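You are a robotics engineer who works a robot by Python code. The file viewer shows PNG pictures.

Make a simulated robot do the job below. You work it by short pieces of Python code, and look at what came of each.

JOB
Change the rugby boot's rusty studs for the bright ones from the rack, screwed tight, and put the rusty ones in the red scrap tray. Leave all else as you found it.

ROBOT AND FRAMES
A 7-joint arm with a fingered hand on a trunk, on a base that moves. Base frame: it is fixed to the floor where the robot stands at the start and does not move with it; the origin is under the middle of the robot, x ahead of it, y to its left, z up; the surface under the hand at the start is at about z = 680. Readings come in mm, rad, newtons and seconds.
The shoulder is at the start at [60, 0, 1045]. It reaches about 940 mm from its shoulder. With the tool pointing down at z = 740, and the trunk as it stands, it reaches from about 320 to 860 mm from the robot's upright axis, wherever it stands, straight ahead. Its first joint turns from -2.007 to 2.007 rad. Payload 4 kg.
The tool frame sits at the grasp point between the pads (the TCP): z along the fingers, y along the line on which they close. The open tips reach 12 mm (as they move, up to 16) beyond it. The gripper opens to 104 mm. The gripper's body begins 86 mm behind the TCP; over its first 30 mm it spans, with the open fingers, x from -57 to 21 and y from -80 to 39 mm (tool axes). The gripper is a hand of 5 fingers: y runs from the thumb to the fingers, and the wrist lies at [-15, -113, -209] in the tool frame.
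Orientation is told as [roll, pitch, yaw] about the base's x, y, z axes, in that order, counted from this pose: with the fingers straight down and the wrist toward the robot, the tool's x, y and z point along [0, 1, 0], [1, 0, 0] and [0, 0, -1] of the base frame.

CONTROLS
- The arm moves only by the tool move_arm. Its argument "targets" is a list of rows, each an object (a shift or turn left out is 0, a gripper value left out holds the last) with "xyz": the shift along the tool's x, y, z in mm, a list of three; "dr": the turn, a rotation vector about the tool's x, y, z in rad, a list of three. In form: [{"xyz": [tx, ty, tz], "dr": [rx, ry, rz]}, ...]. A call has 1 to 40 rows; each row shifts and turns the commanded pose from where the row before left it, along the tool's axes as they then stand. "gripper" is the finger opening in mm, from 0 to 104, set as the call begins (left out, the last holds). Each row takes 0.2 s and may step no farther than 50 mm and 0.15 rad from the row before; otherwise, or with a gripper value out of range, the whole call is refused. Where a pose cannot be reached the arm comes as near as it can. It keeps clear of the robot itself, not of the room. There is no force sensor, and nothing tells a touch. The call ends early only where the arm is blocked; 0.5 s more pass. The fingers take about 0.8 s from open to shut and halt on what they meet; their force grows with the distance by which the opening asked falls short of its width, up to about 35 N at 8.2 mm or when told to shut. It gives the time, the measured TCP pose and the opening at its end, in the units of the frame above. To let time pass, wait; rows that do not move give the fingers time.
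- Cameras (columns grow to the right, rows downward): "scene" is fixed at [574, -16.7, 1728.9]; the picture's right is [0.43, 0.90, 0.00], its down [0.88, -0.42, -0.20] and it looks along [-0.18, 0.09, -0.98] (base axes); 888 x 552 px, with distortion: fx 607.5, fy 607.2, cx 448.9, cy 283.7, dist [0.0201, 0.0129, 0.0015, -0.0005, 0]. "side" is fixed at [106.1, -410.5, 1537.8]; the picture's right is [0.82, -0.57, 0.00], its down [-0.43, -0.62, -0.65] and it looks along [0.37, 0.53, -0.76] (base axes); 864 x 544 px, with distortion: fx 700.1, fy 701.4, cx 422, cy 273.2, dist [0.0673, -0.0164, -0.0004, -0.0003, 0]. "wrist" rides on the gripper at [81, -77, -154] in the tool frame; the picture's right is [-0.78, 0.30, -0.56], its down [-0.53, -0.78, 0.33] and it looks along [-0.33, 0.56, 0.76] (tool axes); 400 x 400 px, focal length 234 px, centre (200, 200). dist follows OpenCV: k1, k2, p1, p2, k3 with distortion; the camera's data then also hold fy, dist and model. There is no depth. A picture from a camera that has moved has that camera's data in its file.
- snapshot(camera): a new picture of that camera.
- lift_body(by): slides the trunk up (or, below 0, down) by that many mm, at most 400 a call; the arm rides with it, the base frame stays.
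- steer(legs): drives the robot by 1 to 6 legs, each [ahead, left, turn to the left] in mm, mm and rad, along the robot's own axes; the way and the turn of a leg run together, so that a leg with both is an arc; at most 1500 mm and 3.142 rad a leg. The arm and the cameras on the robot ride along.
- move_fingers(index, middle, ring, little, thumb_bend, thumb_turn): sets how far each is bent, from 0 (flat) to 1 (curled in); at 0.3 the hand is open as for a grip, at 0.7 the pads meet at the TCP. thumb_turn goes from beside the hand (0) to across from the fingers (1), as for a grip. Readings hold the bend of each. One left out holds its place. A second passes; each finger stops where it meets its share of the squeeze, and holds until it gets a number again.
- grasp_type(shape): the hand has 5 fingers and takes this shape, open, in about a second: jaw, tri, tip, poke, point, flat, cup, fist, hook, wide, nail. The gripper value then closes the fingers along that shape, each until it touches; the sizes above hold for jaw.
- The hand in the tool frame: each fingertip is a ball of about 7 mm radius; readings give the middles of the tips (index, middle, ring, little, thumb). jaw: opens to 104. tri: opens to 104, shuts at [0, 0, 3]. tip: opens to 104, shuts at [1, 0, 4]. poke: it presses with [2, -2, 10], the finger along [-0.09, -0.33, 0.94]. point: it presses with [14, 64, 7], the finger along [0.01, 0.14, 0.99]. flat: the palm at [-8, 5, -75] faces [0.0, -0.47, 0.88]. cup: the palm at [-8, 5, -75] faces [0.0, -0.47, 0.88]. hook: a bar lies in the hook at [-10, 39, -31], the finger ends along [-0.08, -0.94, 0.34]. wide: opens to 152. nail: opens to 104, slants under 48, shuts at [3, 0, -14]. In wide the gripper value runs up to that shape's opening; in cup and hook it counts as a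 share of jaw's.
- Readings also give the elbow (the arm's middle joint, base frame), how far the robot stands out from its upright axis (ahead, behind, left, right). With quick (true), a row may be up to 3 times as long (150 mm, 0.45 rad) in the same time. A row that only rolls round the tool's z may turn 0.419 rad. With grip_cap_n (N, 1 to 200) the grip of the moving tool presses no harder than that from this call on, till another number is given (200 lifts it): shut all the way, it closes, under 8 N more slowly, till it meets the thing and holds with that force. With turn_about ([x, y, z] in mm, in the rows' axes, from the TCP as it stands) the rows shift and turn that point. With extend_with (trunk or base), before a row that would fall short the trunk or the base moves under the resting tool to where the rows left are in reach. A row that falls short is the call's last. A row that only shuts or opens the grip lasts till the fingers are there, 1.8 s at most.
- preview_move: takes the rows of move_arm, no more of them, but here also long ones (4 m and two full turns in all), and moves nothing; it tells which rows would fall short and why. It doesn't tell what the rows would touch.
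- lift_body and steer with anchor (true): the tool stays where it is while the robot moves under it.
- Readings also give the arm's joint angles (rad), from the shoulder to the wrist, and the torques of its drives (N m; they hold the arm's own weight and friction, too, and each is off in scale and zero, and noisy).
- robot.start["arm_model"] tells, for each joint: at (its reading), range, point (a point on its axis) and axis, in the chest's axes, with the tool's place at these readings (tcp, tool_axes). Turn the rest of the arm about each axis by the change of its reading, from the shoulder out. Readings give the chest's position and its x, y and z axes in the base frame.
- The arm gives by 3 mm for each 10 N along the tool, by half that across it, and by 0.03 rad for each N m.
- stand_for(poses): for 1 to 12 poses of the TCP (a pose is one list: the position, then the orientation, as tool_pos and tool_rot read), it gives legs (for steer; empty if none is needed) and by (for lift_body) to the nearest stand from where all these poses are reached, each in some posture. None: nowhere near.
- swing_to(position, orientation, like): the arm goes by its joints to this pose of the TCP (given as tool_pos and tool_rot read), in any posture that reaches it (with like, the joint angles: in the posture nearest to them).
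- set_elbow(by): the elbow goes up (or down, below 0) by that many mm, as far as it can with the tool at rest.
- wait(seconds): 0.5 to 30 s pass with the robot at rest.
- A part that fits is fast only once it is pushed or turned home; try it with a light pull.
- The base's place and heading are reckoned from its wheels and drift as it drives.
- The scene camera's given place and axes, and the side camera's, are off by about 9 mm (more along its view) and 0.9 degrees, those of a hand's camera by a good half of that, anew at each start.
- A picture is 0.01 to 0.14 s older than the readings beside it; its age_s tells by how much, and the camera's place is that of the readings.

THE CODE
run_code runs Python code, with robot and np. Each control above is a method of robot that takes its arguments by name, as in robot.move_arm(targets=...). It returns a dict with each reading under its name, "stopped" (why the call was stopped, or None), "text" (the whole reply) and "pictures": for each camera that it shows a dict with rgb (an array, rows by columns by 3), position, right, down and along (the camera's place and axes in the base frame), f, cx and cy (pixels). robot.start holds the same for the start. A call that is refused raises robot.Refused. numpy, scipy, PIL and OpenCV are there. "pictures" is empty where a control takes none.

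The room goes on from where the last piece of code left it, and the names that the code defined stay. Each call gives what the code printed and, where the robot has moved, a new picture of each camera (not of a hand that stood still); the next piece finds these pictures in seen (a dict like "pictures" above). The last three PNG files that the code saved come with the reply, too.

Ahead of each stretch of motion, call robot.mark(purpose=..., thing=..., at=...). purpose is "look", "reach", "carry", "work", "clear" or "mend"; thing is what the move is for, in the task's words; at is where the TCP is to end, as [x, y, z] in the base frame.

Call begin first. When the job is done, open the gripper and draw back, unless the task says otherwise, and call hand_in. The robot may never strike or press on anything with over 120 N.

Request:
begin()

```text
The code runs in /workdir/runs/start0.
clock: 0.0
tool_pos: [363.9, 284.6, 1028.7]
tool_rot: [-0.002, 0.0, 0.001]
gripper_width: 103.7
shape: jaw
bend: [0.3, 0.3, 0.3, 0.3, 0.3, 0.97]
fingertips: [[5.8, 57.4, 3.7], [-11.1, 59.0, 4.2], [-28.5, 59.1, 0.1], [-42.8, 57.5, -19.8], [-0.2, -59.1, 2.1]]
joint angles: [-0.469, 0.049, 0.499, 1.99, 2.393, -0.855, -1.745]
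joint torques: [-0.54, -10.3, 0.01, -9.79, -0.69, 0.31, 0.02]
elbow: [75.9, 10.5, 1394.9]
trunk travel left (down, up): [-625.0, 365.0]
robot x, y, heading: [-1.7, 2.2, 0.0]
stands out: [440.0, 276.0, 321.0, 276.0]
chest position: [1.2, 1.6, 1046.0]
chest axes: [[1.0, 0.0, -0.0005], [0.0, 1.0, -0.0012], [0.0005, 0.0012, 1.0]]
at 0 s; pictures: scene, wrist, side
```

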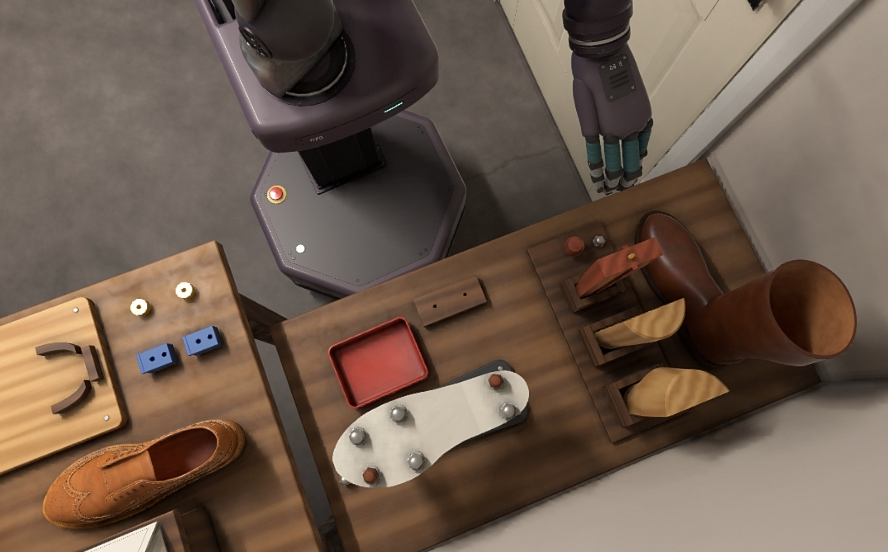

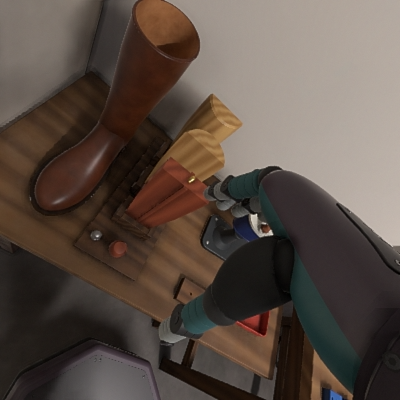

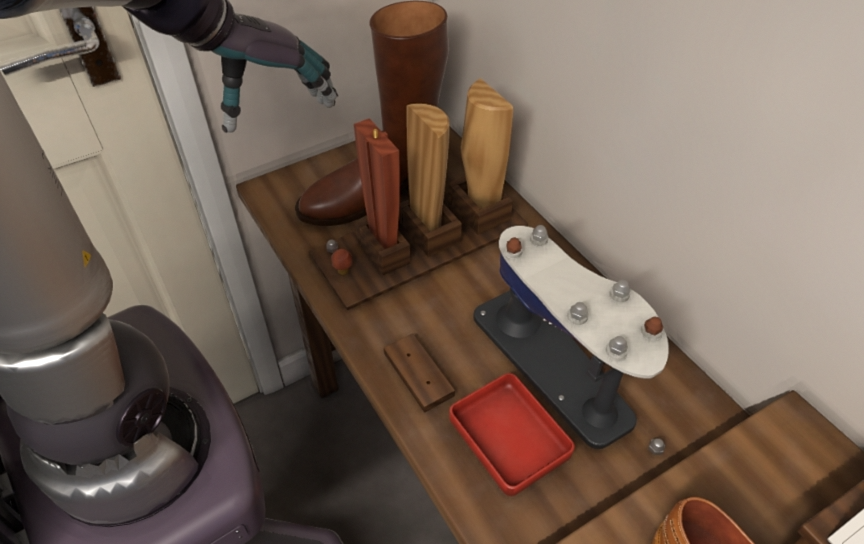

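```python
from PIL import Image
import cv2, json
P=robot.start['pictures']
for k,v in P.items():
    print(k,{a:(b if a!='rgb' else b.shape) for a,b in v.items()})
print({k:v for k,v in robot.start.items() if k not in('pictures','text')})
def crop(img,box,s,name):
    im=Image.fromarray(img).crop(box); im=im.resize((im.width*s,im.height*s),Image.BICUBIC); im.save(name)
crop(P['scene']['rgb'],(310,260,560,510),4,'a.png')
crop(P['side']['rgb'],(370,200,700,510),3,'b.png')
crop(P['side']['rgb'],(280,190,440,320),6,'c.png')
```

```text
scene {'position': array([ 574. ,  -16.7, 1728.9]), 'right': array([0.4327, 0.9015, 0.    ]), 'down': array([ 0.8829, -0.4238, -0.2019]), 'along': array([-0.182 ,  0.0874, -0.9794]), 'f': 607.5, 'cx': 448.9, 'cy': 283.7, 'fy': 607.2, 'dist': array([ 0.0201,  0.0129,  0.0015, -0.0005,  0.    ]), 'model': 'radial', 'age_s': 0.021, 'rgb': (552, 888, 3)}
wrist {'position': array([ 286.9,  365.3, 1183.1]), 'right': array([ 0.2982, -0.7758,  0.556 ]), 'down': array([-0.777 , -0.5357, -0.3308]), 'along': array([ 0.5545, -0.3333, -0.7625]), 'f': 233.8, 'cx': 200.0, 'cy': 200.0, 'age_s': 0.032, 'rgb': (400, 400, 3)}
side {'position': array([ 106.1, -410.5, 1537.8]), 'right': array([ 0.8205, -0.5716,  0.    ]), 'down': array([-0.4341, -0.6231, -0.6506]), 'along': array([ 0.3719,  0.5339, -0.7594]), 'f': 700.1, 'cx': 422.0, 'cy': 273.2, 'fy': 701.4, 'dist': array([ 0.0673, -0.0164, -0.0004, -0.0003,  0.    ]), 'model': 'radial', 'age_s': 0.051, 'rgb': (544, 864, 3)}
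{'stopped': None, 'clock': 0.0, 'tool_pos': [363.9, 284.6, 1028.7], 'tool_rot': [-0.002, 0.0, 0.001], 'gripper_width': 103.7, 'shape': 'jaw', 'bend': [0.3, 0.3, 0.3, 0.3, 0.3, 0.97], 'fingertips': [[5.8, 57.4, 3.7], [-11.1, 59.0, 4.2], [-28.5, 59.1, 0.1], [-42.8, 57.5, -19.8], [-0.2, -59.1, 2.1]], 'joint angles': [-0.469, 0.049, 0.499, 1.99, 2.393, -0.855, -1.745], 'joint torques': [-0.54, -10.3, 0.01, -9.79, -0.69, 0.31, 0.02], 'elbow': [75.9, 10.5, 1394.9], 'trunk travel left (down, up)': [-625.0, 365.0], 'robot x, y, heading': [-1.7, 2.2, 0.0], 'stands out': [440.0, 276.0, 321.0, 276.0], 'chest position': [1.2, 1.6, 1046.0], 'chest axes': [[1.0, 0.0, -0.0005], [0.0, 1.0, -0.0012], [0.0005, 0.0012, 1.0]], 'arm_model': {'at': [-0.46932, 0.04922, 0.49829, 1.98915, 2.39232, -0.85451, -1.74568], 'range': [[-1.95477, 1.95477], [-0.31416, 2.70526], [-2.56563, 2.56563], [0.03491, 2.6529], [-2.86234, 2.86234], [-2.00713, 2.00713], [-3.00197, 3.00197]], 'point': [[59.5, -1.2, -99.9], [59.4, -1.3, 0.1], [64.0, 0.9, 105.0], [74.6, 6.1, 349.7], [130.6, 89.3, 300.0], [249.6, 266.3, 194.3], [291.7, 266.4, 138.4]], 'axis': [[0.0005, 0.0012, -1.0], [-0.4522, 0.8919, 0.0009], [0.0434, 0.021, 0.9988], [-0.823, 0.5675, 0.0238], [0.4999, 0.7436, -0.4441], [0.7863, -0.1747, 0.5927], [0.6021, 0.0013, -0.7984]], 'slides': [False, False, False, False, False, False, False], 'tcp': [363.1, 281.7, -14.9], 'tool_axes': [[-0.0002, 1.0, 0.0015], [1.0, 0.0002, 0.0004], [0.0004, 0.0015, -1.0]]}}
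at 0 s; pictures: a.png, b.png, c.png
```

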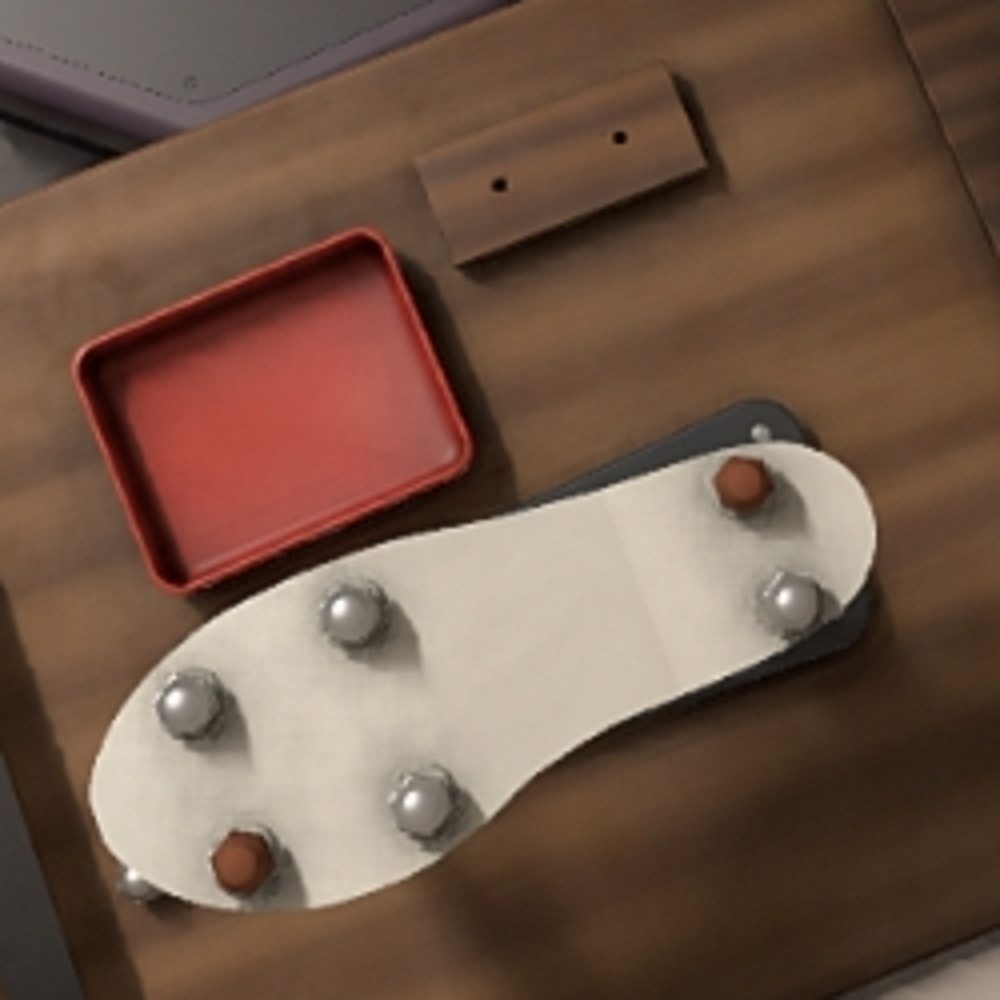

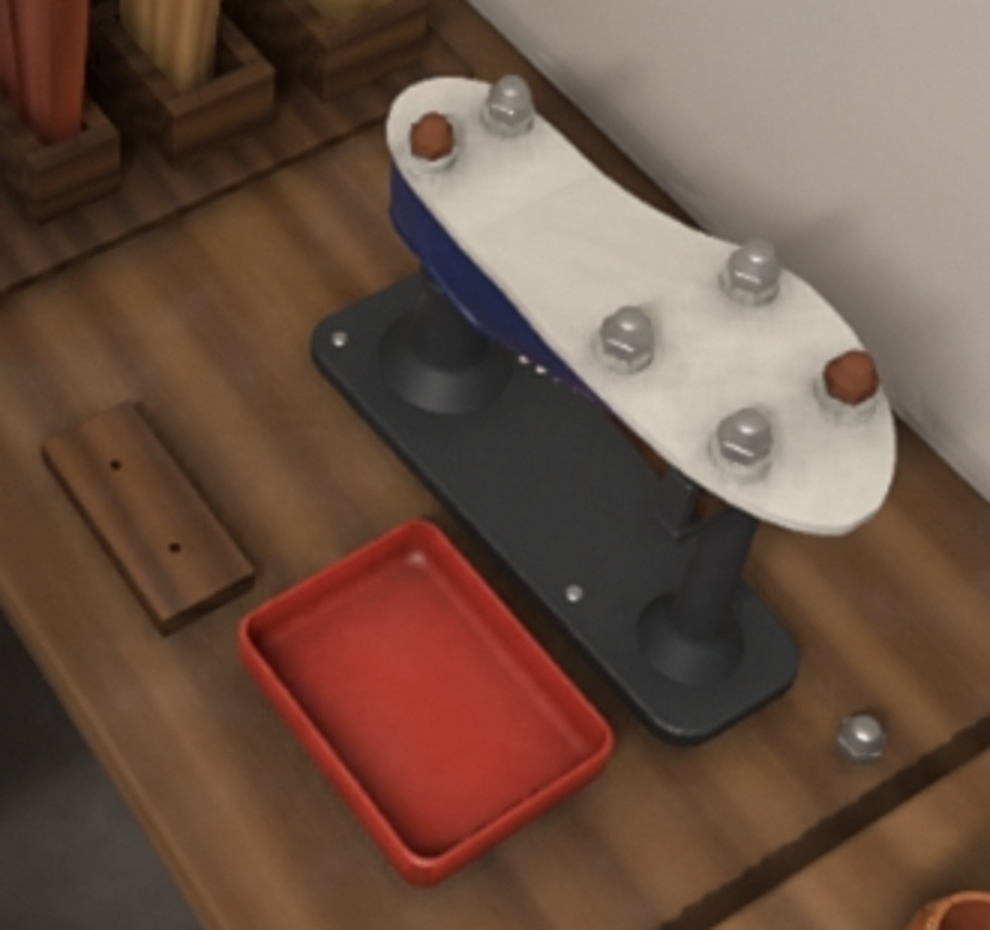

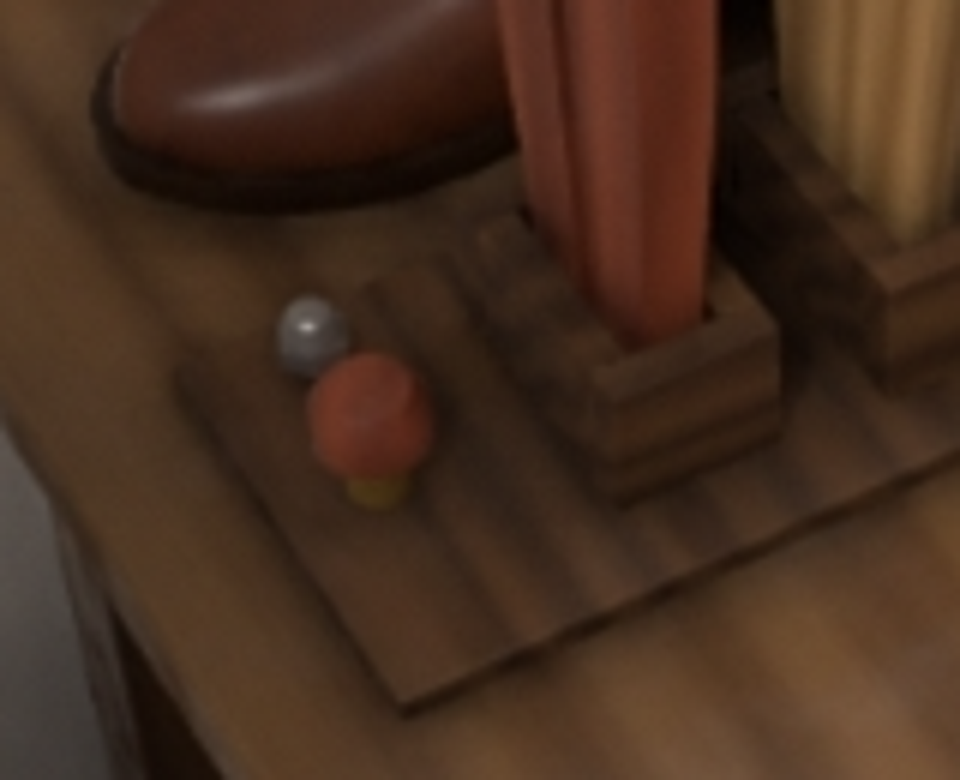

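```python
def ray(c,uv):
    K=np.array([[c['f'],0,c['cx']],[0,c.get('fy',c['f']),c['cy']],[0,0,1.]])
    d=np.array(c.get('dist',np.zeros(5)),float)
    n=cv2.undistortPoints(np.array([[uv]],float),K,d)[0,0]
    r=n[0]*np.array(c['right'])+n[1]*np.array(c['down'])+np.array(c['along'])
    return np.array(c['position'],float),r/np.linalg.norm(r)
def proj(c,X):
    X=np.atleast_2d(np.array(X,float))
    K=np.array([[c['f'],0,c['cx']],[0,c.get('fy',c['f']),c['cy']],[0,0,1.]])
    d=np.array(c.get('dist',np.zeros(5)),float)
    R=np.array([c['right'],c['down'],c['along']],float)
    Y=(X-np.array(c['position']))@R.T
    return cv2.projectPoints(Y,np.zeros(3),np.zeros(3),K,d)[0][:,0]
def tri(obs):
    A=np.zeros((3,3));b=np.zeros(3);rs=[]
    for c,uv in obs:
        o,r=ray(c,uv);M=np.eye(3)-np.outer(r,r);A+=M;b+=M@o;rs.append((o,M))
    X=np.linalg.solve(A,b)
    return X,[round(float(np.linalg.norm(M@(X-o))),1) for o,M in rs]
def onz(c,uv,z):
    o,r=ray(c,uv);return o+r*(z-o[2])/r[2]
np.set_printoptions(precision=2,suppress=True,linewidth=150)
sc=lambda x,y:(310+x/4-.5,260+y/4-.5)
sd=lambda x,y:(370+x/3-.5,200+y/3-.5)
pts={'rustH':(sc(743,485),sd(432,137)),'rustT':(sc(242,861),sd(851,378)),'bH':(sc(792,603),sd(510,103)),
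'b1':(sc(353,616),sd(627,338)),'b2':(sc(191,706),sd(744,440)),'b3':(sc(423,803),sd(752,270)),
'holeL':(sc(620,137),sd(116,464)),'holeR':(sc(500,184),sd(175,547)),'loose1':(sc(138,884),sd(861,738)),
'loose2':((598.5,241),(280+312/6-.5,190+336/6-.5)),'knob':((574,245),(280+371/6-.5,190+415/6-.5)),
'screw':(sc(761,433),sd(339,339)),'trayA':(sc(372,232),sd(243,628)),'trayB':(sc(467,460),sd(420,523)),'trayC':(sc(170,592),sd(610,742)),'trayD':(sc(77,358),sd(420,875))}
for k,(a,b) in pts.items(): print(k,*tri([(P['scene'],a),(P['side'],b)]))
crop(P['side']['rgb'],(635,425,680,470),20,'a.png')
crop(P['scene']['rgb'],(555,220,620,270),14,'b.png')
crop(P['wrist']['rgb'],(70,210,150,280),12,'c.png')
```

```text
rustH [571.93  54.77 842.6 ] [7.8, 7.8]
rustT [ 609.53 -155.8   864.55] [5.8, 5.8]
bH [616.57  52.26 839.93] [7.7, 7.7]
b1 [552.77 -88.95 861.61] [6.9, 6.9]
b2 [ 555.61 -151.65  861.71] [6.4, 6.4]
b3 [619.56 -92.86 861.66] [6.2, 6.2]
holeL [414.37  85.73 678.98] [10.8, 10.8]
holeR [410.42  29.37 680.74] [10.5, 10.5]
loose1 [ 605.64 -226.2   680.23] [5.3, 5.3]
loose2 [432.27 343.61 676.05] [12.0, 12.0]
knob [423.22 294.38 694.23] [12.8, 12.8]
screw [555.07  85.34 673.53] [9.2, 9.2]
trayA [407.05 -29.55 692.78] [10.0, 10.0]
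trayB [510.96 -32.72 689.88] [8.1, 8.1]
trayC [ 506.21 -167.24  692.96] [7.7, 7.7]
trayD [ 400.39 -164.78  690.56] [8.9, 8.9]
at 0 s; pictures: a.png, b.png, c.png
```

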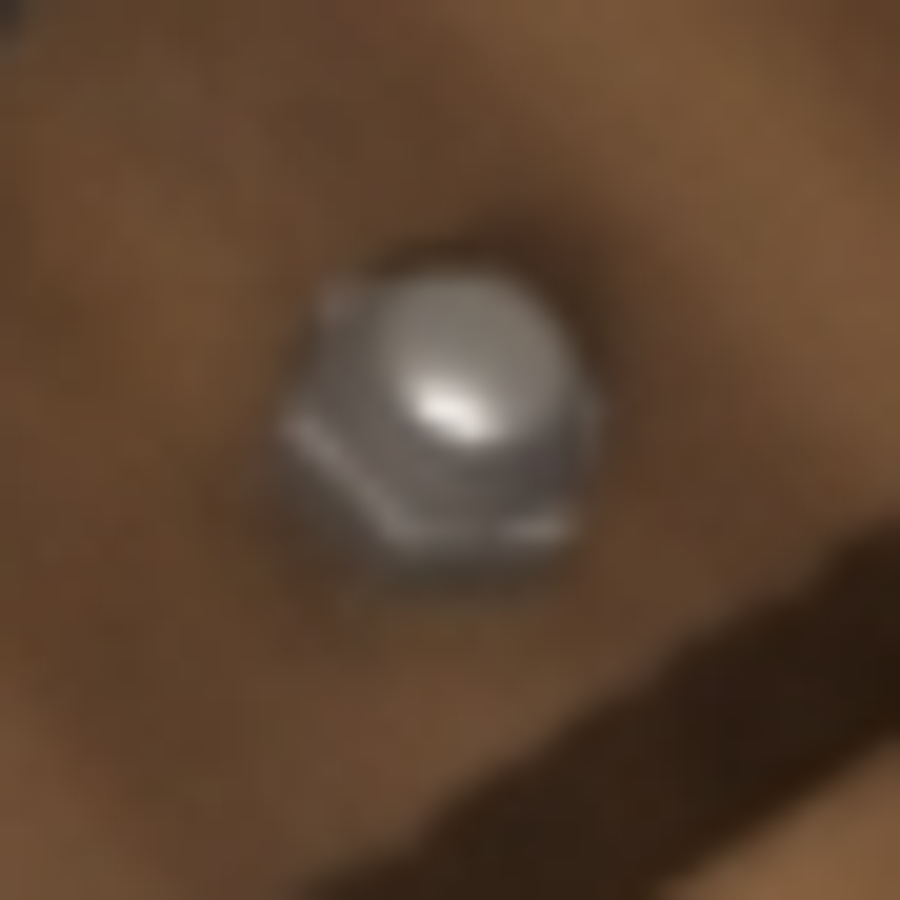

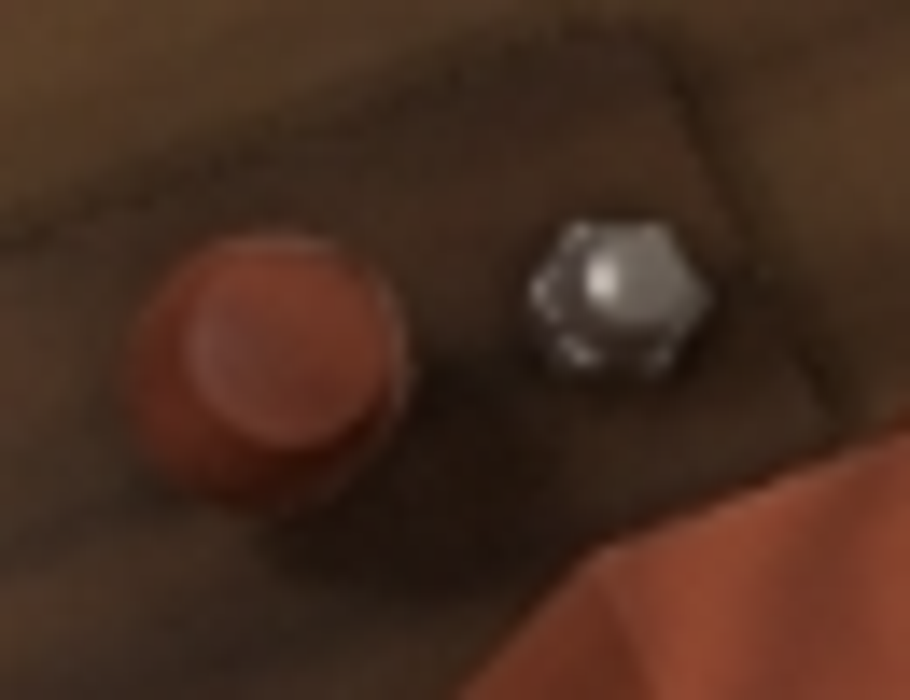

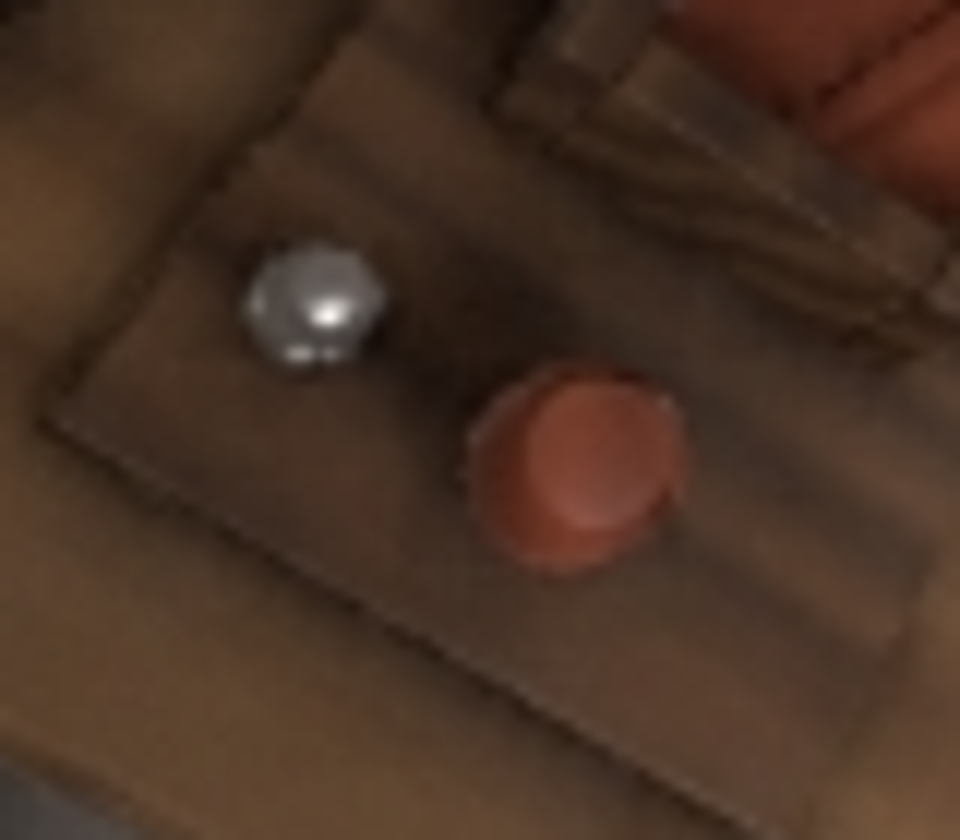

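```python
from PIL import ImageDraw
def gcrop(img,box,s,name=None,marks=(),step=10,gain=1.0):
    a=np.clip(img.astype(float)*gain,0,255).astype(np.uint8)
    im=Image.fromarray(a).crop(box); im=im.resize((im.width*s,im.height*s),Image.BICUBIC)
    d=ImageDraw.Draw(im)
    for x in range(-(-box[0]//step)*step,box[2],step):
        X=(x-box[0]+.5)*s; d.line([X,0,X,8],fill='yellow'); d.text((X+2,8),str(x),fill='yellow')
    for y in range(-(-box[1]//step)*step,box[3],step):
        Y=(y-box[1]+.5)*s; d.line([0,Y,8,Y],fill='yellow'); d.text((10,Y-5),str(y),fill='yellow')
    for m in marks:
        X=(m[0]-box[0]+.5)*s;Y=(m[1]-box[1]+.5)*s
        d.line([X-5,Y,X+5,Y],fill='lime');d.line([X,Y-5,X,Y+5],fill='lime')
    if name: im.save(name)
    return im
from scipy.spatial.transform import Rotation as Rot
R0=np.array([[0,1,0],[1,0,0],[0,0,-1.]]).T
def Rtool(rpy): return Rot.from_euler('xyz',rpy).as_matrix()@R0
def tips(r): return np.array(r['tool_pos'])+np.array(r['fingertips'])@Rtool(r['tool_rot']).T
T=tips(robot.start);print(T)
gcrop(P['scene']['rgb'],(560,100,680,220),8,'a.png',proj(P['scene'],T),gain=1.4)
gcrop(P['side']['rgb'],(200,20,360,150),6,'b.png',proj(P['side'],T),gain=1.4)
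gcrop(P['wrist']['rgb'],(50,130,320,380),4,'c.png',proj(P['wrist'],T),step=20,gain=1.4)
```

```text
[[ 421.29  290.45 1024.99]
 [ 422.91  273.55 1024.52]
 [ 423.03  256.16 1028.66]
 [ 421.44  241.9  1048.59]
 [ 304.8   284.34 1026.6 ]]
at 0 s; pictures: a.png, b.png, c.png
```

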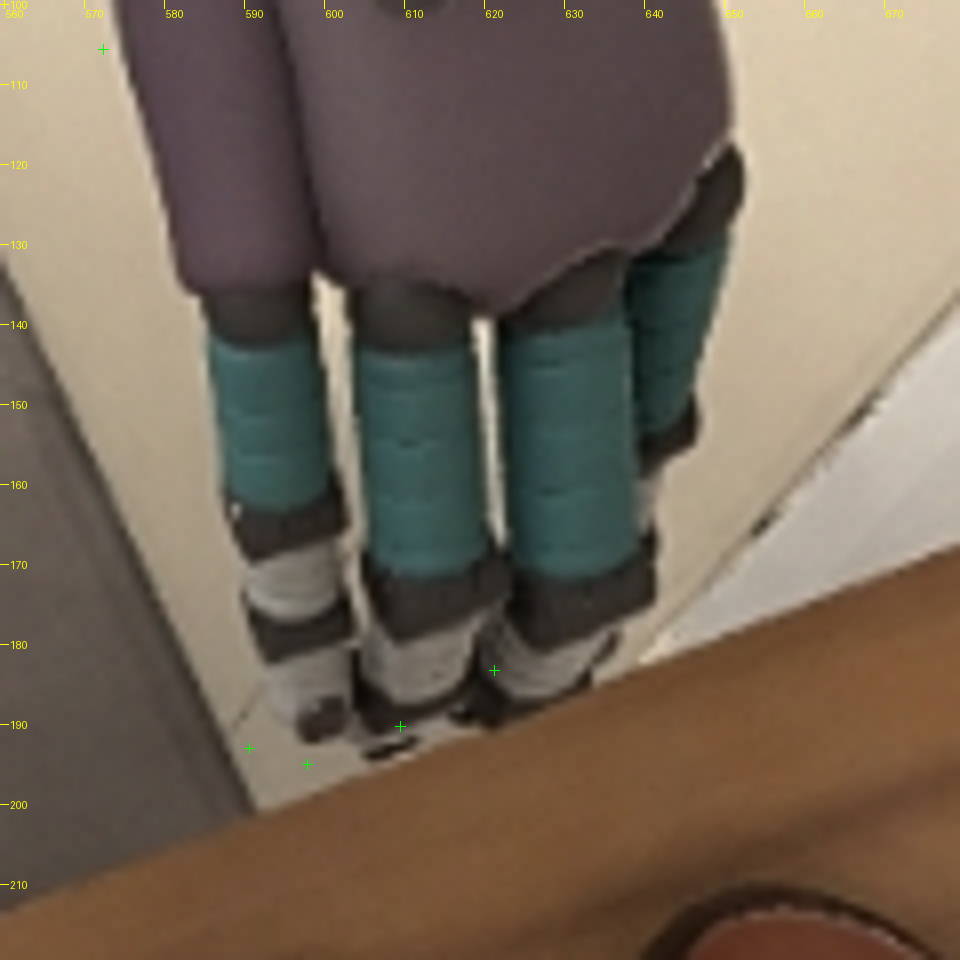

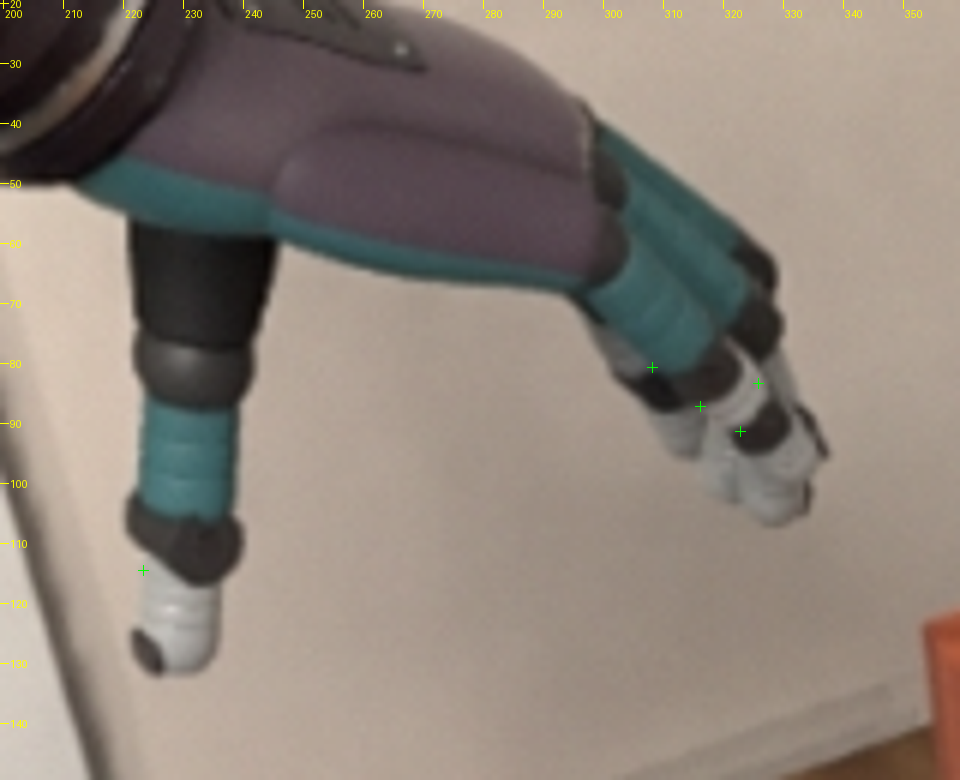

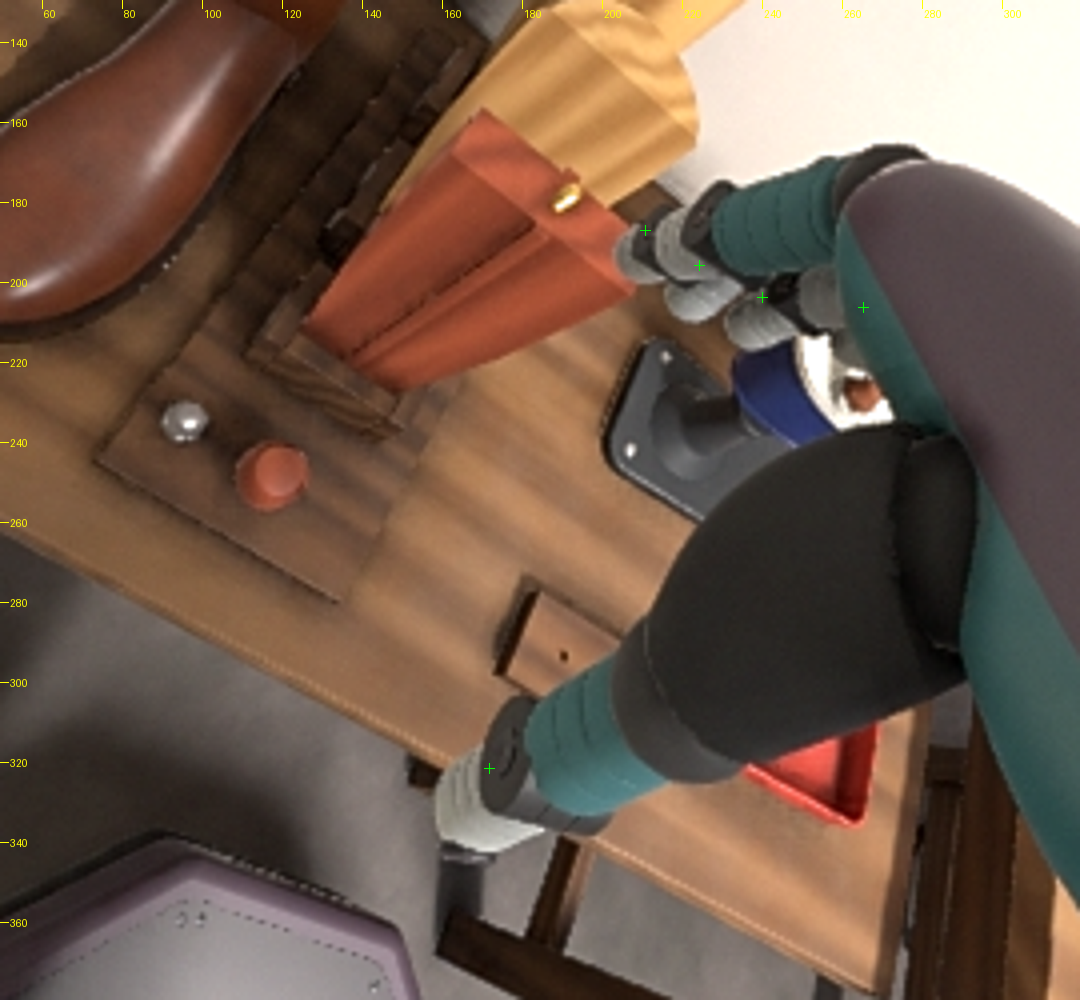

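```python
from scipy.optimize import least_squares
def camR(c): return np.array([c['right'],c['down'],c['along']],float).T
def adj(c,e):
    # e: shift (camera axes, mm), turn (camera axes, rad)
    R=camR(c);u,_,vt=np.linalg.svd(R);R=u@vt
    R2=R@Rot.from_rotvec(e[3:]).as_matrix()
    d={k:v for k,v in c.items()}
    d['position']=np.array(c['position'])+R@e[:3];d['right'],d['down'],d['along']=R2.T
    return d
views={'scene':('scene',P['scene']),'side':('side',P['side']),'w0':('wrist',P['wrist'])}
OBS=[]  # (view, point name or xyz, uv, sigma)
for k,(a,b) in pts.items():
    s=1.5 if k.startswith('tray') else 0.7
    OBS+= [('scene',k,a,s),('side',k,b,s)]
w=lambda X,Y:(50+X/4-.5,130+Y/4-.5)
OBS+=[('w0','loose2',w(184,421),.7),('w0','knob',w(275,474),1),('w0','holeL',w(564,656),.4),('w0','screw',w(630,450),.4),('w0','rustH',w(861,394),.7),
('w0','pin',w(566,198),.8),('scene','pin',(632,256.5),1),('side','pin',(375.5,134),1),('w0','trayD',w(855,817),1.5),
('w0','bc',w(338,603),1),('side','bc',(280+405/6-.5,190+708/6-.5),1),('scene','bc',(527.5,248.5),1),
('w0',T[0],w(635,254),1.5),('w0',T[1],w(686,301),1.5),('w0',T[2],w(746,325),1.5),('w0',T[4],w(465,815),2),
('side',T[4],(228.7,126.5),1),('side',T[0],(312.5,91.5),1.2),('side',T[1],(320.5,98.5),1.5),('side',T[2],(328.2,102.3),1.2),
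('scene',T[3],(597.5,186.5),1.5)]
def BA(OBS,extra=None,verbose=True):
    names=sorted({o[1] for o in OBS if isinstance(o[1],str)})
    X0=[tri([(views[o[0]][1],o[2]) for o in OBS if isinstance(o[1],str) and o[1]==n])[0] for n in names]
    cams=['scene','side','wrist']
    sig={'scene':[5,5,9,.01,.01,.01],'side':[5,5,9,.01,.01,.01],'wrist':[3,3,5,.006,.006,.006]}
    def unpack(x): return {c:x[6*i:6*i+6]*np.array(sig[c]) for i,c in enumerate(cams)},dict(zip(names,x[18:].reshape(-1,3)))
    def f(x):
        E,X=unpack(x);C={v:adj(c,E[k]) for v,(k,c) in views.items()}
        r=[x[:18]]
        for v,p,uv,s in OBS:
            r.append((proj(C[v],X[p] if isinstance(p,str) else p)[0]-uv)/s)
        if extra: r.append(np.array(extra(X)))
        return np.concatenate(r)
    s=least_squares(f,np.r_[np.zeros(18),np.ravel(X0)],loss='soft_l1',f_scale=2)
    E,X=unpack(s.x)
    cov=np.linalg.inv(s.jac.T@s.jac);sdv=np.sqrt(np.diag(cov))[18:].reshape(-1,3)
    if verbose:
        for k in E: print(k,E[k][:3],np.degrees(E[k][3:]))
        for n,sv in zip(names,sdv): print(n,X[n],sv)
        r=s.fun[18:18+2*len(OBS)].reshape(-1,2)
        for o,q in zip(OBS,r):
            if np.abs(q).max()>1.5: print('res',o[0],o[1],q*o[3])
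    return E,X
flat=lambda X:[(X['holeL'][2]-X['holeR'][2])/.3]+[(X['trayA'][2]-X[k][2])/1 for k in('trayB','trayC','trayD')]
E,X=BA(OBS,flat)
```

```text
scene [-5.56  1.92 19.2 ] [-0.53  0.21 -0.45]
side [-2.26 -5.75 -0.31] [ 0.44 -0.25  0.16]
wrist [ 2.11 -7.08 -0.3 ] [-0.02  0.28 -0.3 ]
b1 [554.6  -84.98 873.1 ] [2.53 2.81 3.08]
b2 [ 558.24 -146.13  871.1 ] [2.77 3.17 3.29]
b3 [619.51 -88.81 874.59] [2.88 2.91 3.19]
bH [614.6   51.68 857.51] [2.52 2.26 3.04]
bc [392.53 219.19 684.7 ] [1.93 2.18 4.35]
holeL [418.67  85.86 693.83] [1.92 2.15 3.64]
holeR [415.14  31.   693.83] [2.13 2.45 3.64]
knob [425.65 285.83 716.68] [1.73 2.04 3.93]
loose1 [ 608.84 -218.51  689.  ] [3.82 4.   5.23]
loose2 [433.94 333.84 699.26] [1.78 2.13 4.16]
pin [501.66 280.47 931.4 ] [1.57 1.34 1.94]
rustH [571.27  54.16 859.18] [2.19 2.04 2.59]
rustT [ 610.74 -150.15  875.1 ] [3.04 3.25 3.37]
screw [555.69  85.14 691.7 ] [2.47 2.24 3.97]
trayA [412.76 -25.52 700.01] [2.72 3.2  4.51]
trayB [514.6  -28.7  700.13] [3.08 3.24 4.57]
trayC [ 511.1  -160.84  700.06] [3.37 3.75 4.58]
trayD [ 407.04 -158.83  699.68] [2.95 3.69 4.54]
at 0 s; pictures: none, as the robot has not moved
```

```python
last=robot.start
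def pose(r): return np.array(r['tool_pos'],float),Rtool(r['tool_rot'])
def Ryaw(y,roll=0,pitch=0): return Rtool([roll,pitch,y])
def row(p0,Ra,p1,Rb):
    return {'xyz':[float(v) for v in Ra.T@(p1-p0)],'dr':[float(v) for v in Rot.from_matrix(Ra.T@Rb).as_rotvec()]}
p0,Ra=pose(last)
for nm,tp in (('H',[571,54,862]),('T',[611,-150,878])):
  for sgn in (1,-1):
    rows=[row(p0,Ra,np.array(tp)+[0,0,60],Ryaw(0)),{'xyz':[0,0,60]}]+[{'dr':[0,0,-sgn*.2]}]*16
    r=robot.preview_move(targets=rows)
    print(nm,sgn,r['text'][:900]);print()
print({k:v for k,v in r.items() if k!='text'})
```

```text
H 1 would fall short: row 6, 7, 8, 9, 10, 11, 12, 13, 14, 15, 16, 17, 18 (row 6: joint 7 at its end (1 is at the shoulder); short by 0.0 mm and 0.087 rad; another posture of the arm reaches the last pose; with extend_with the robot looks for a place from which the rows are in reach)
fingertips at the last pose, as now bent (base frame): [[513.0, 43.0, 859.0], [511.0, 60.0, 858.0], [510.0, 77.0, 862.0], [511.0, 92.0, 881.0], [630.0, 56.0, 860.0]]

H -1 every row is in reach
fingertips at the last pose, as now bent (base frame): [[512.0, 50.0, 859.0], [512.0, 67.0, 858.0], [513.0, 84.0, 862.0], [516.0, 99.0, 881.0], [630.0, 49.0, 860.0]]

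T 1 would fall short: row 4, 5, 6, 7, 8, 9, 10, 11, 12, 13, 14, 15, 16, 17, 18 (row 4: joint 7 at its end (1 is at the shoulder); short by 2.0 mm and 0.122 rad; another posture of the arm reaches the last pose; with extend_with the robot looks for a place from which the rows are in reach)
fingertips at the last pose, as now bent (base frame): [[553.0, -161.0, 875.0], [551.0, -144.0, 874.0], [550.0, -127.0, 878.0], [551.0, -112.0, 897.0], [669.0, -148.0, 876.0]]

T -1 would fall short: row 18 (row 18: joint 5, 6 at its end (1 is at the shoulder); short by 1.0 mm and 0.105 rad; the last pose is in reach with the trunk moved by 50.0 mm; with extend_with the robot looks for a place from which the rows are in reach)
fingertips at the last pose, as now bent (base frame): [[552.0, -154.0, 875.0], [552.0, -137.0, 874.0], [553.0, -120.0, 878.0], [556.0, -105.0, 897.0], [669.0, -155.0, 876.0]]

{'stopped': None, 'would fall short': 'row 18 (row 18: joint 5, 6 at its end (1 is at the shoulder); short by 1.0 mm and 0.105 rad; the last pose is in reach with the trunk moved by 50.0 mm; with extend_with the robot looks for a place from which the rows are in reach)', 'fingertips at the last pose, as now bent (base frame)': [[552.0, -154.0, 875.0], [552.0, -137.0, 874.0], [553.0, -120.0, 878.0], [556.0, -105.0, 897.0], [669.0, -155.0, 876.0]], 'pictures': {}}
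at 0 s; pictures: scene, wrist, side
```

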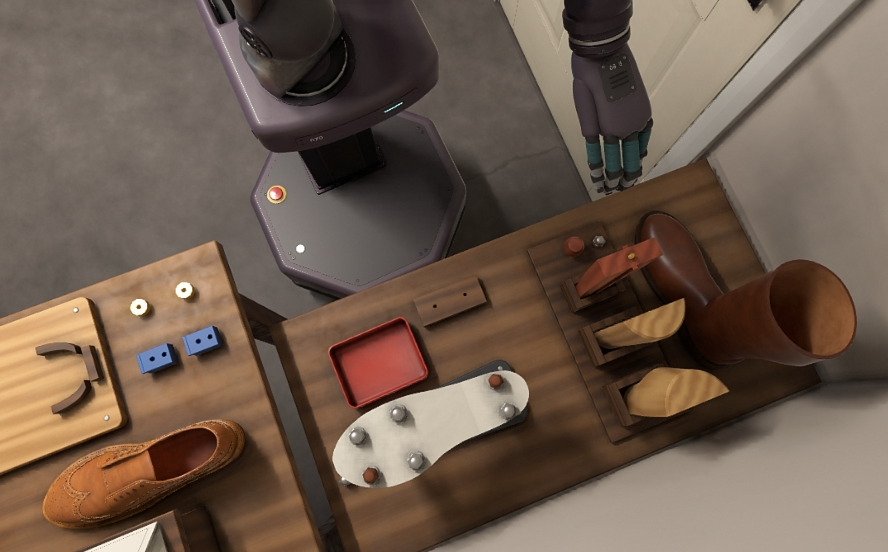

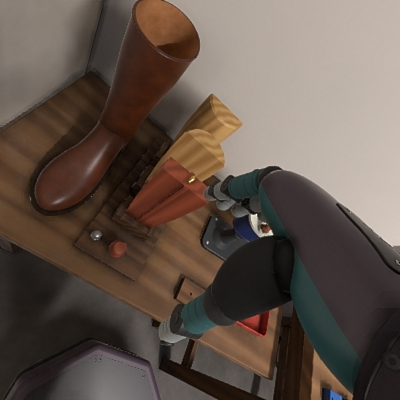

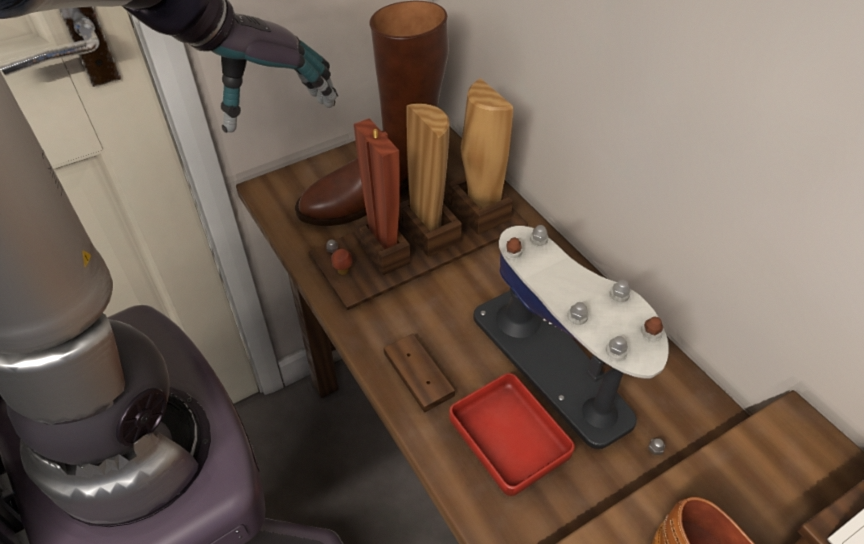

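```python
# average some stills (free) for cleaner fixed-camera pictures
def avg(cam,n=8):
    a=[robot.snapshot(camera=cam)['pictures'][cam] for i in range(n)]
    c=dict(a[0]);c['rgb']=np.clip(np.mean([x['rgb'].astype(float) for x in a],0)+.5,0,255).astype(np.uint8)
    print(cam,'diff',np.abs(a[0]['rgb'].astype(float)-a[1]['rgb']).mean())
    return c
S0=avg('scene');D0=avg('side')
def ortho(c,ctr,half,s=12,gain=1.0,gamma=1.0):
    # top view rectified on the plane z=ctr[2]; picture up=+x, left=+y
    g=(np.arange(2*half*s)-half*s+.5)/s
    yy,xx=np.meshgrid(-g,-g)
    Xw=np.stack([ctr[0]+xx,ctr[1]+yy,np.full_like(xx,ctr[2])],-1).reshape(-1,3)
    uv=proj(c,Xw).reshape(len(g),len(g),2).astype(np.float32)
    a=cv2.remap(c['rgb'],uv[...,0],uv[...,1],cv2.INTER_CUBIC).astype(float)
    a=np.clip(255*(a*gain/255)**gamma,0,255).astype(np.uint8)
    im=Image.fromarray(a);d=ImageDraw.Draw(im);m=half*s
    for t in range(-half//5*5,half+1,5):
        d.line([m+t*s,0,m+t*s,6],fill='yellow');d.line([0,m+t*s,6,m+t*s],fill='yellow')
    d.line([m-4,m,m+4,m],fill='lime');d.line([m,m-4,m,m+4],fill='lime')
    return im
def sheet(ims,name,cols=3):
    w=max(i.width for i in ims);h=max(i.height for i in ims);rows=-(-len(ims)//cols)
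    o=Image.new('RGB',(w*min(cols,len(ims)),h*rows))
    for k,i in enumerate(ims): o.paste(i,(k%cols*w,k//cols*h))
    o.save(name)
Cs=adj(S0,E['scene']);Cd=adj(D0,E['side'])
sheet([ortho(Cs,X[k],20,10) for k in('rustH','rustT','bH','b1','loose1','loose2')],'a.png')
sheet([gcrop(D0['rgb'],(int(u)-17,int(v)-17,int(u)+17,int(v)+17),12) for u,v in [pts[k][1] for k in('rustH','rustT','bH','b1','loose1','loose2')]],'b.png')
for k,uv in {'tableback1':(820,383),'tableback2':(432,548),'front1':(707,158),'front2':(272,325),'right':(345,548)}.items(): print(k,onz(Cs,uv,680))
for k,uv in {'back':(745,410),'back2':(670,338),'gap1':(735,417),'gap2':(545,540)}.items(): print(k,onz(Cd,uv,680))
for k,(a,b) in {'red top L':((656,238),(356,123)),'red top R':((611,274),(383,157)),'boot top':((813,311),(408,20)),'tree2':((683,300),(407,105))}.items(): print(k,tri([(Cs,a),(Cd,b)]))
```

```text
scene diff 0.7969015210863037
side diff 0.8406954940541032
tableback1 [803.54 557.44 680.  ]
tableback2 [ 763.31 -135.71  680.  ]
front1 [377.78 588.56 680.  ]
front2 [ 325.76 -232.01  680.  ]
right [ 704.21 -259.83  680.  ]
back [ 752.38 -246.74  680.  ]
back2 [ 761.56 -105.99  680.  ]
gap1 [ 732.5  -246.17  680.  ]
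gap2 [ 408.62 -225.65  680.  ]
red top L (array([494.28, 324.11, 926.16]), [1.2, 1.2])
red top R (array([505.46, 261.1 , 898.93]), [5.5, 5.5])
boot top (array([657.98, 427.6 , 981.35]), [1.1, 1.1])
tree2 (array([581.04, 318.39, 923.3 ]), [1.3, 1.3])
at 0 s; pictures: a.png, b.png
```

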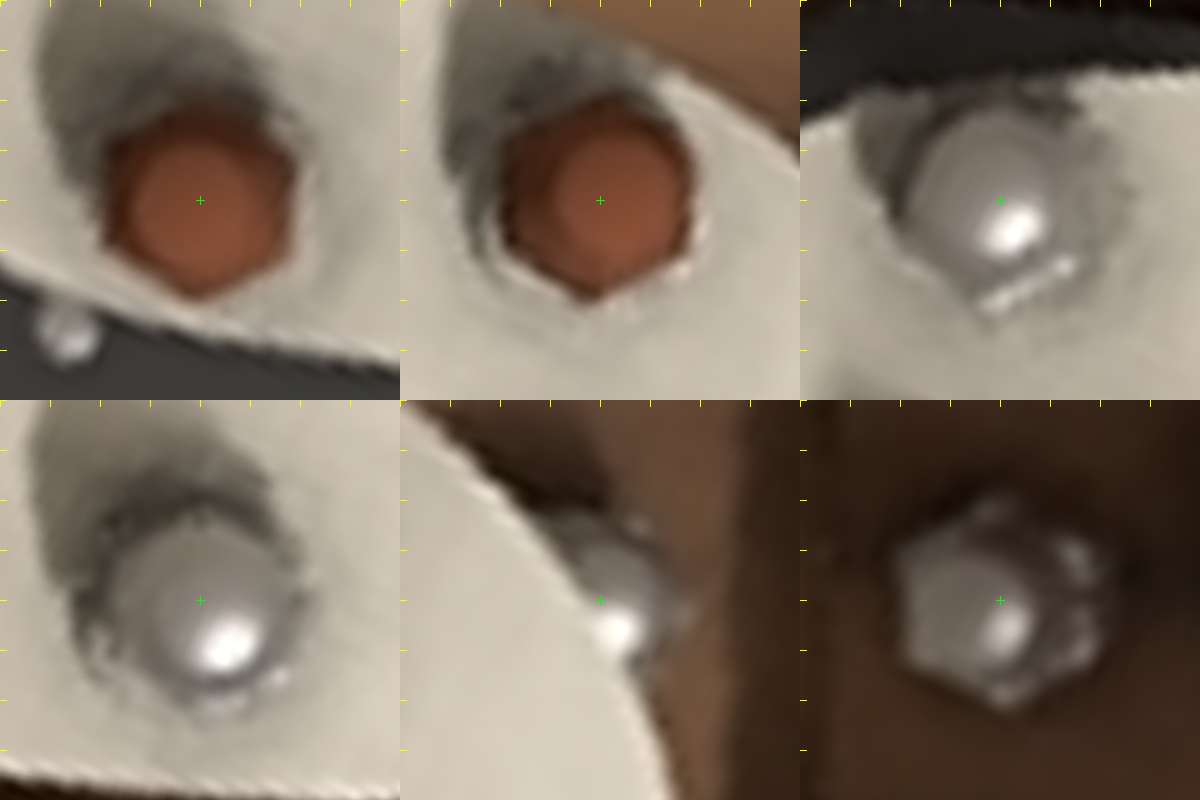

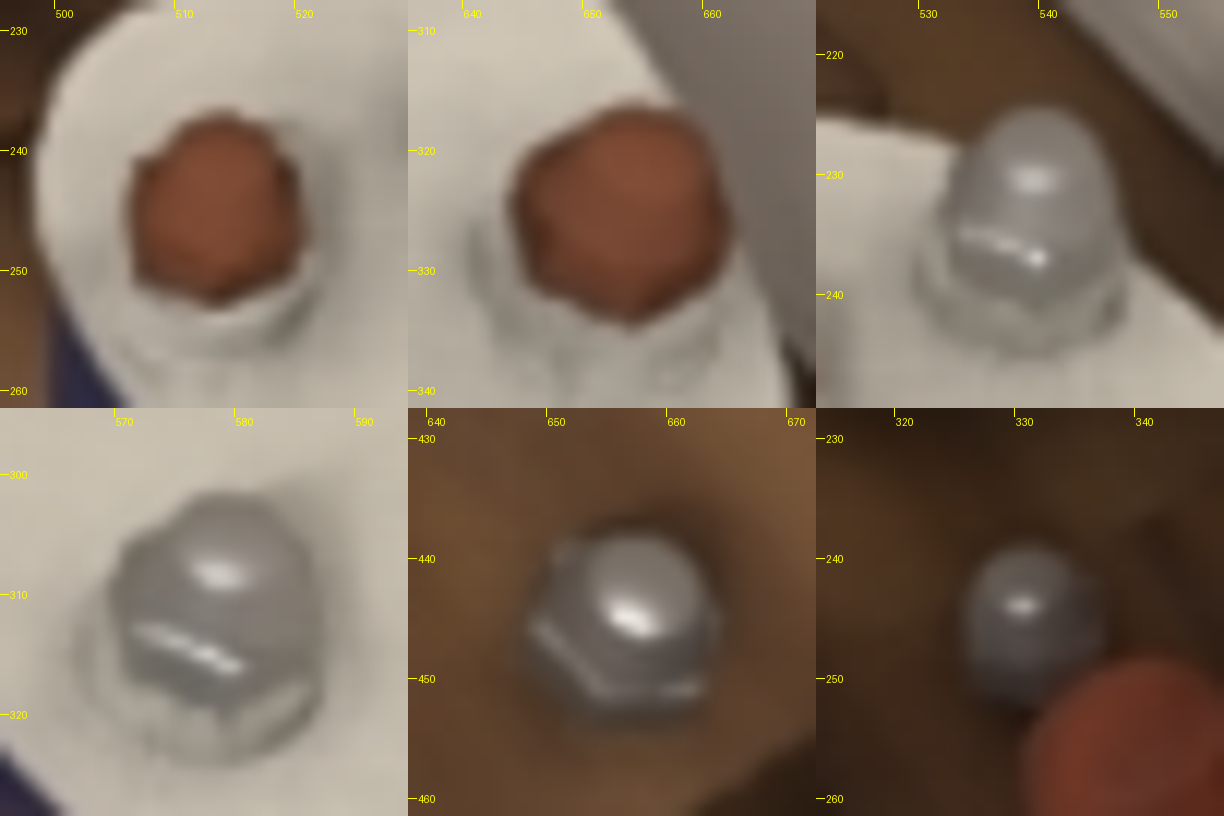

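```python
from scipy.spatial.transform import Slerp
cmd=[np.array(robot.start['tool_pos'],float),Rtool(robot.start['tool_rot'])]
LOG=[]
def show(r):
    print('t',r['clock'],'pos',r['tool_pos'],'rot',r['tool_rot'],'w',r['gripper_width'],'stop',r['stopped'])
    p,R=pose(r)
    print('  meas-cmd',p-cmd[0],np.round(Rot.from_matrix(R@cmd[1].T).as_rotvec()*1000,1),'mrad; tips',r['fingertips'][0],r['fingertips'][4])
    print('  q',r['joint angles'],'tq',r['joint torques'],'chest',r['chest position'])
def plan(way,step=40,astep=.13):
    # way: list of (pos,R[,step[,astep]]); straight pieces
    rows=[];p,R=cmd[0].copy(),cmd[1].copy()
    for wp in way:
        p1=np.array(wp[0],float);R1=wp[1];st=wp[2] if len(wp)>2 else step;ast=wp[3] if len(wp)>3 else astep
        rv=Rot.from_matrix(R.T@R1).as_rotvec()
        n=max(1,int(np.ceil(max(np.linalg.norm(p1-p)/st,np.linalg.norm(rv)/ast)-1e-6)))
        pa,Ra=p,R
        for i in range(1,n+1):
            pb=p+(p1-p)*i/n;Rb=R@Rot.from_rotvec(rv*i/n).as_matrix()
            rows.append(row(pa,Ra,pb,Rb));pa,Ra=pb,Rb
        p,R=p1,R1
    return rows,p,R
def go(way,gripper=None,step=40,astep=.13,quiet=False,**kw):
    global last
    rows,p,R=plan(way,step,astep)
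    if gripper is not None: kw['gripper']=gripper
    r=robot.move_arm(targets=rows,**kw)
    cmd[0],cmd[1]=p,R;last=r;LOG.append((p,R,r))
    if not quiet or r['stopped']: show(r)
    return r
def prev(way,**kw):
    rows,p,R=plan(way,**kw);r=robot.preview_move(targets=rows);print(len(rows),r['text'][:400])
robot.mark(purpose='reach',thing='rusty heel stud',at=[571,54,860])
r=robot.grasp_type(shape='tip');print(r['text'])
way=[([490,130,985],Ryaw(-1.0)),([571,54,905],Ryaw(-1.62))]
prev(way)
```

```text
clock: 0.9
tool_pos: [364.0, 284.8, 1029.2]
tool_rot: [-0.002, 0.001, 0.001]
gripper_width: 102.8
shape: tip
bend: [0.31, 0.9, 0.93, 0.92, 0.3, 0.97]
fingertips: [[0.7, 57.2, 2.8], [-8.3, -4.2, -43.0], [-24.9, -6.7, -52.3], [-36.9, -8.0, -55.6], [-0.2, -59.1, 2.1]]
joint angles: [-0.469, 0.051, 0.499, 1.986, 2.393, -0.857, -1.747]
joint torques: [-0.26, -10.01, 0.02, -9.89, -0.66, 0.31, -0.04]
elbow: [74.9, 6.8, 1394.8]
trunk travel left (down, up): [-625.0, 365.0]
robot x, y, heading: [-1.7, 2.2, 0.0]
stands out: [431.0, 276.0, 321.0, 276.0]
chest position: [1.1, 1.6, 1046.0]
chest axes: [[1.0, 0.0, -0.0005], [0.0, 1.0, -0.0012], [0.0005, 0.0012, 1.0]]
13 every row is in reach
fingertips at the last pose, as now bent (base frame): [[568.0, -5.0, 902.0], [561.0, 57.0, 947.0], [546.0, 61.0, 957.0], [534.0, 63.0, 961.0], [573.0, 112.0, 903.0]]
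at 1 s; pictures: scene, wrist, side
```

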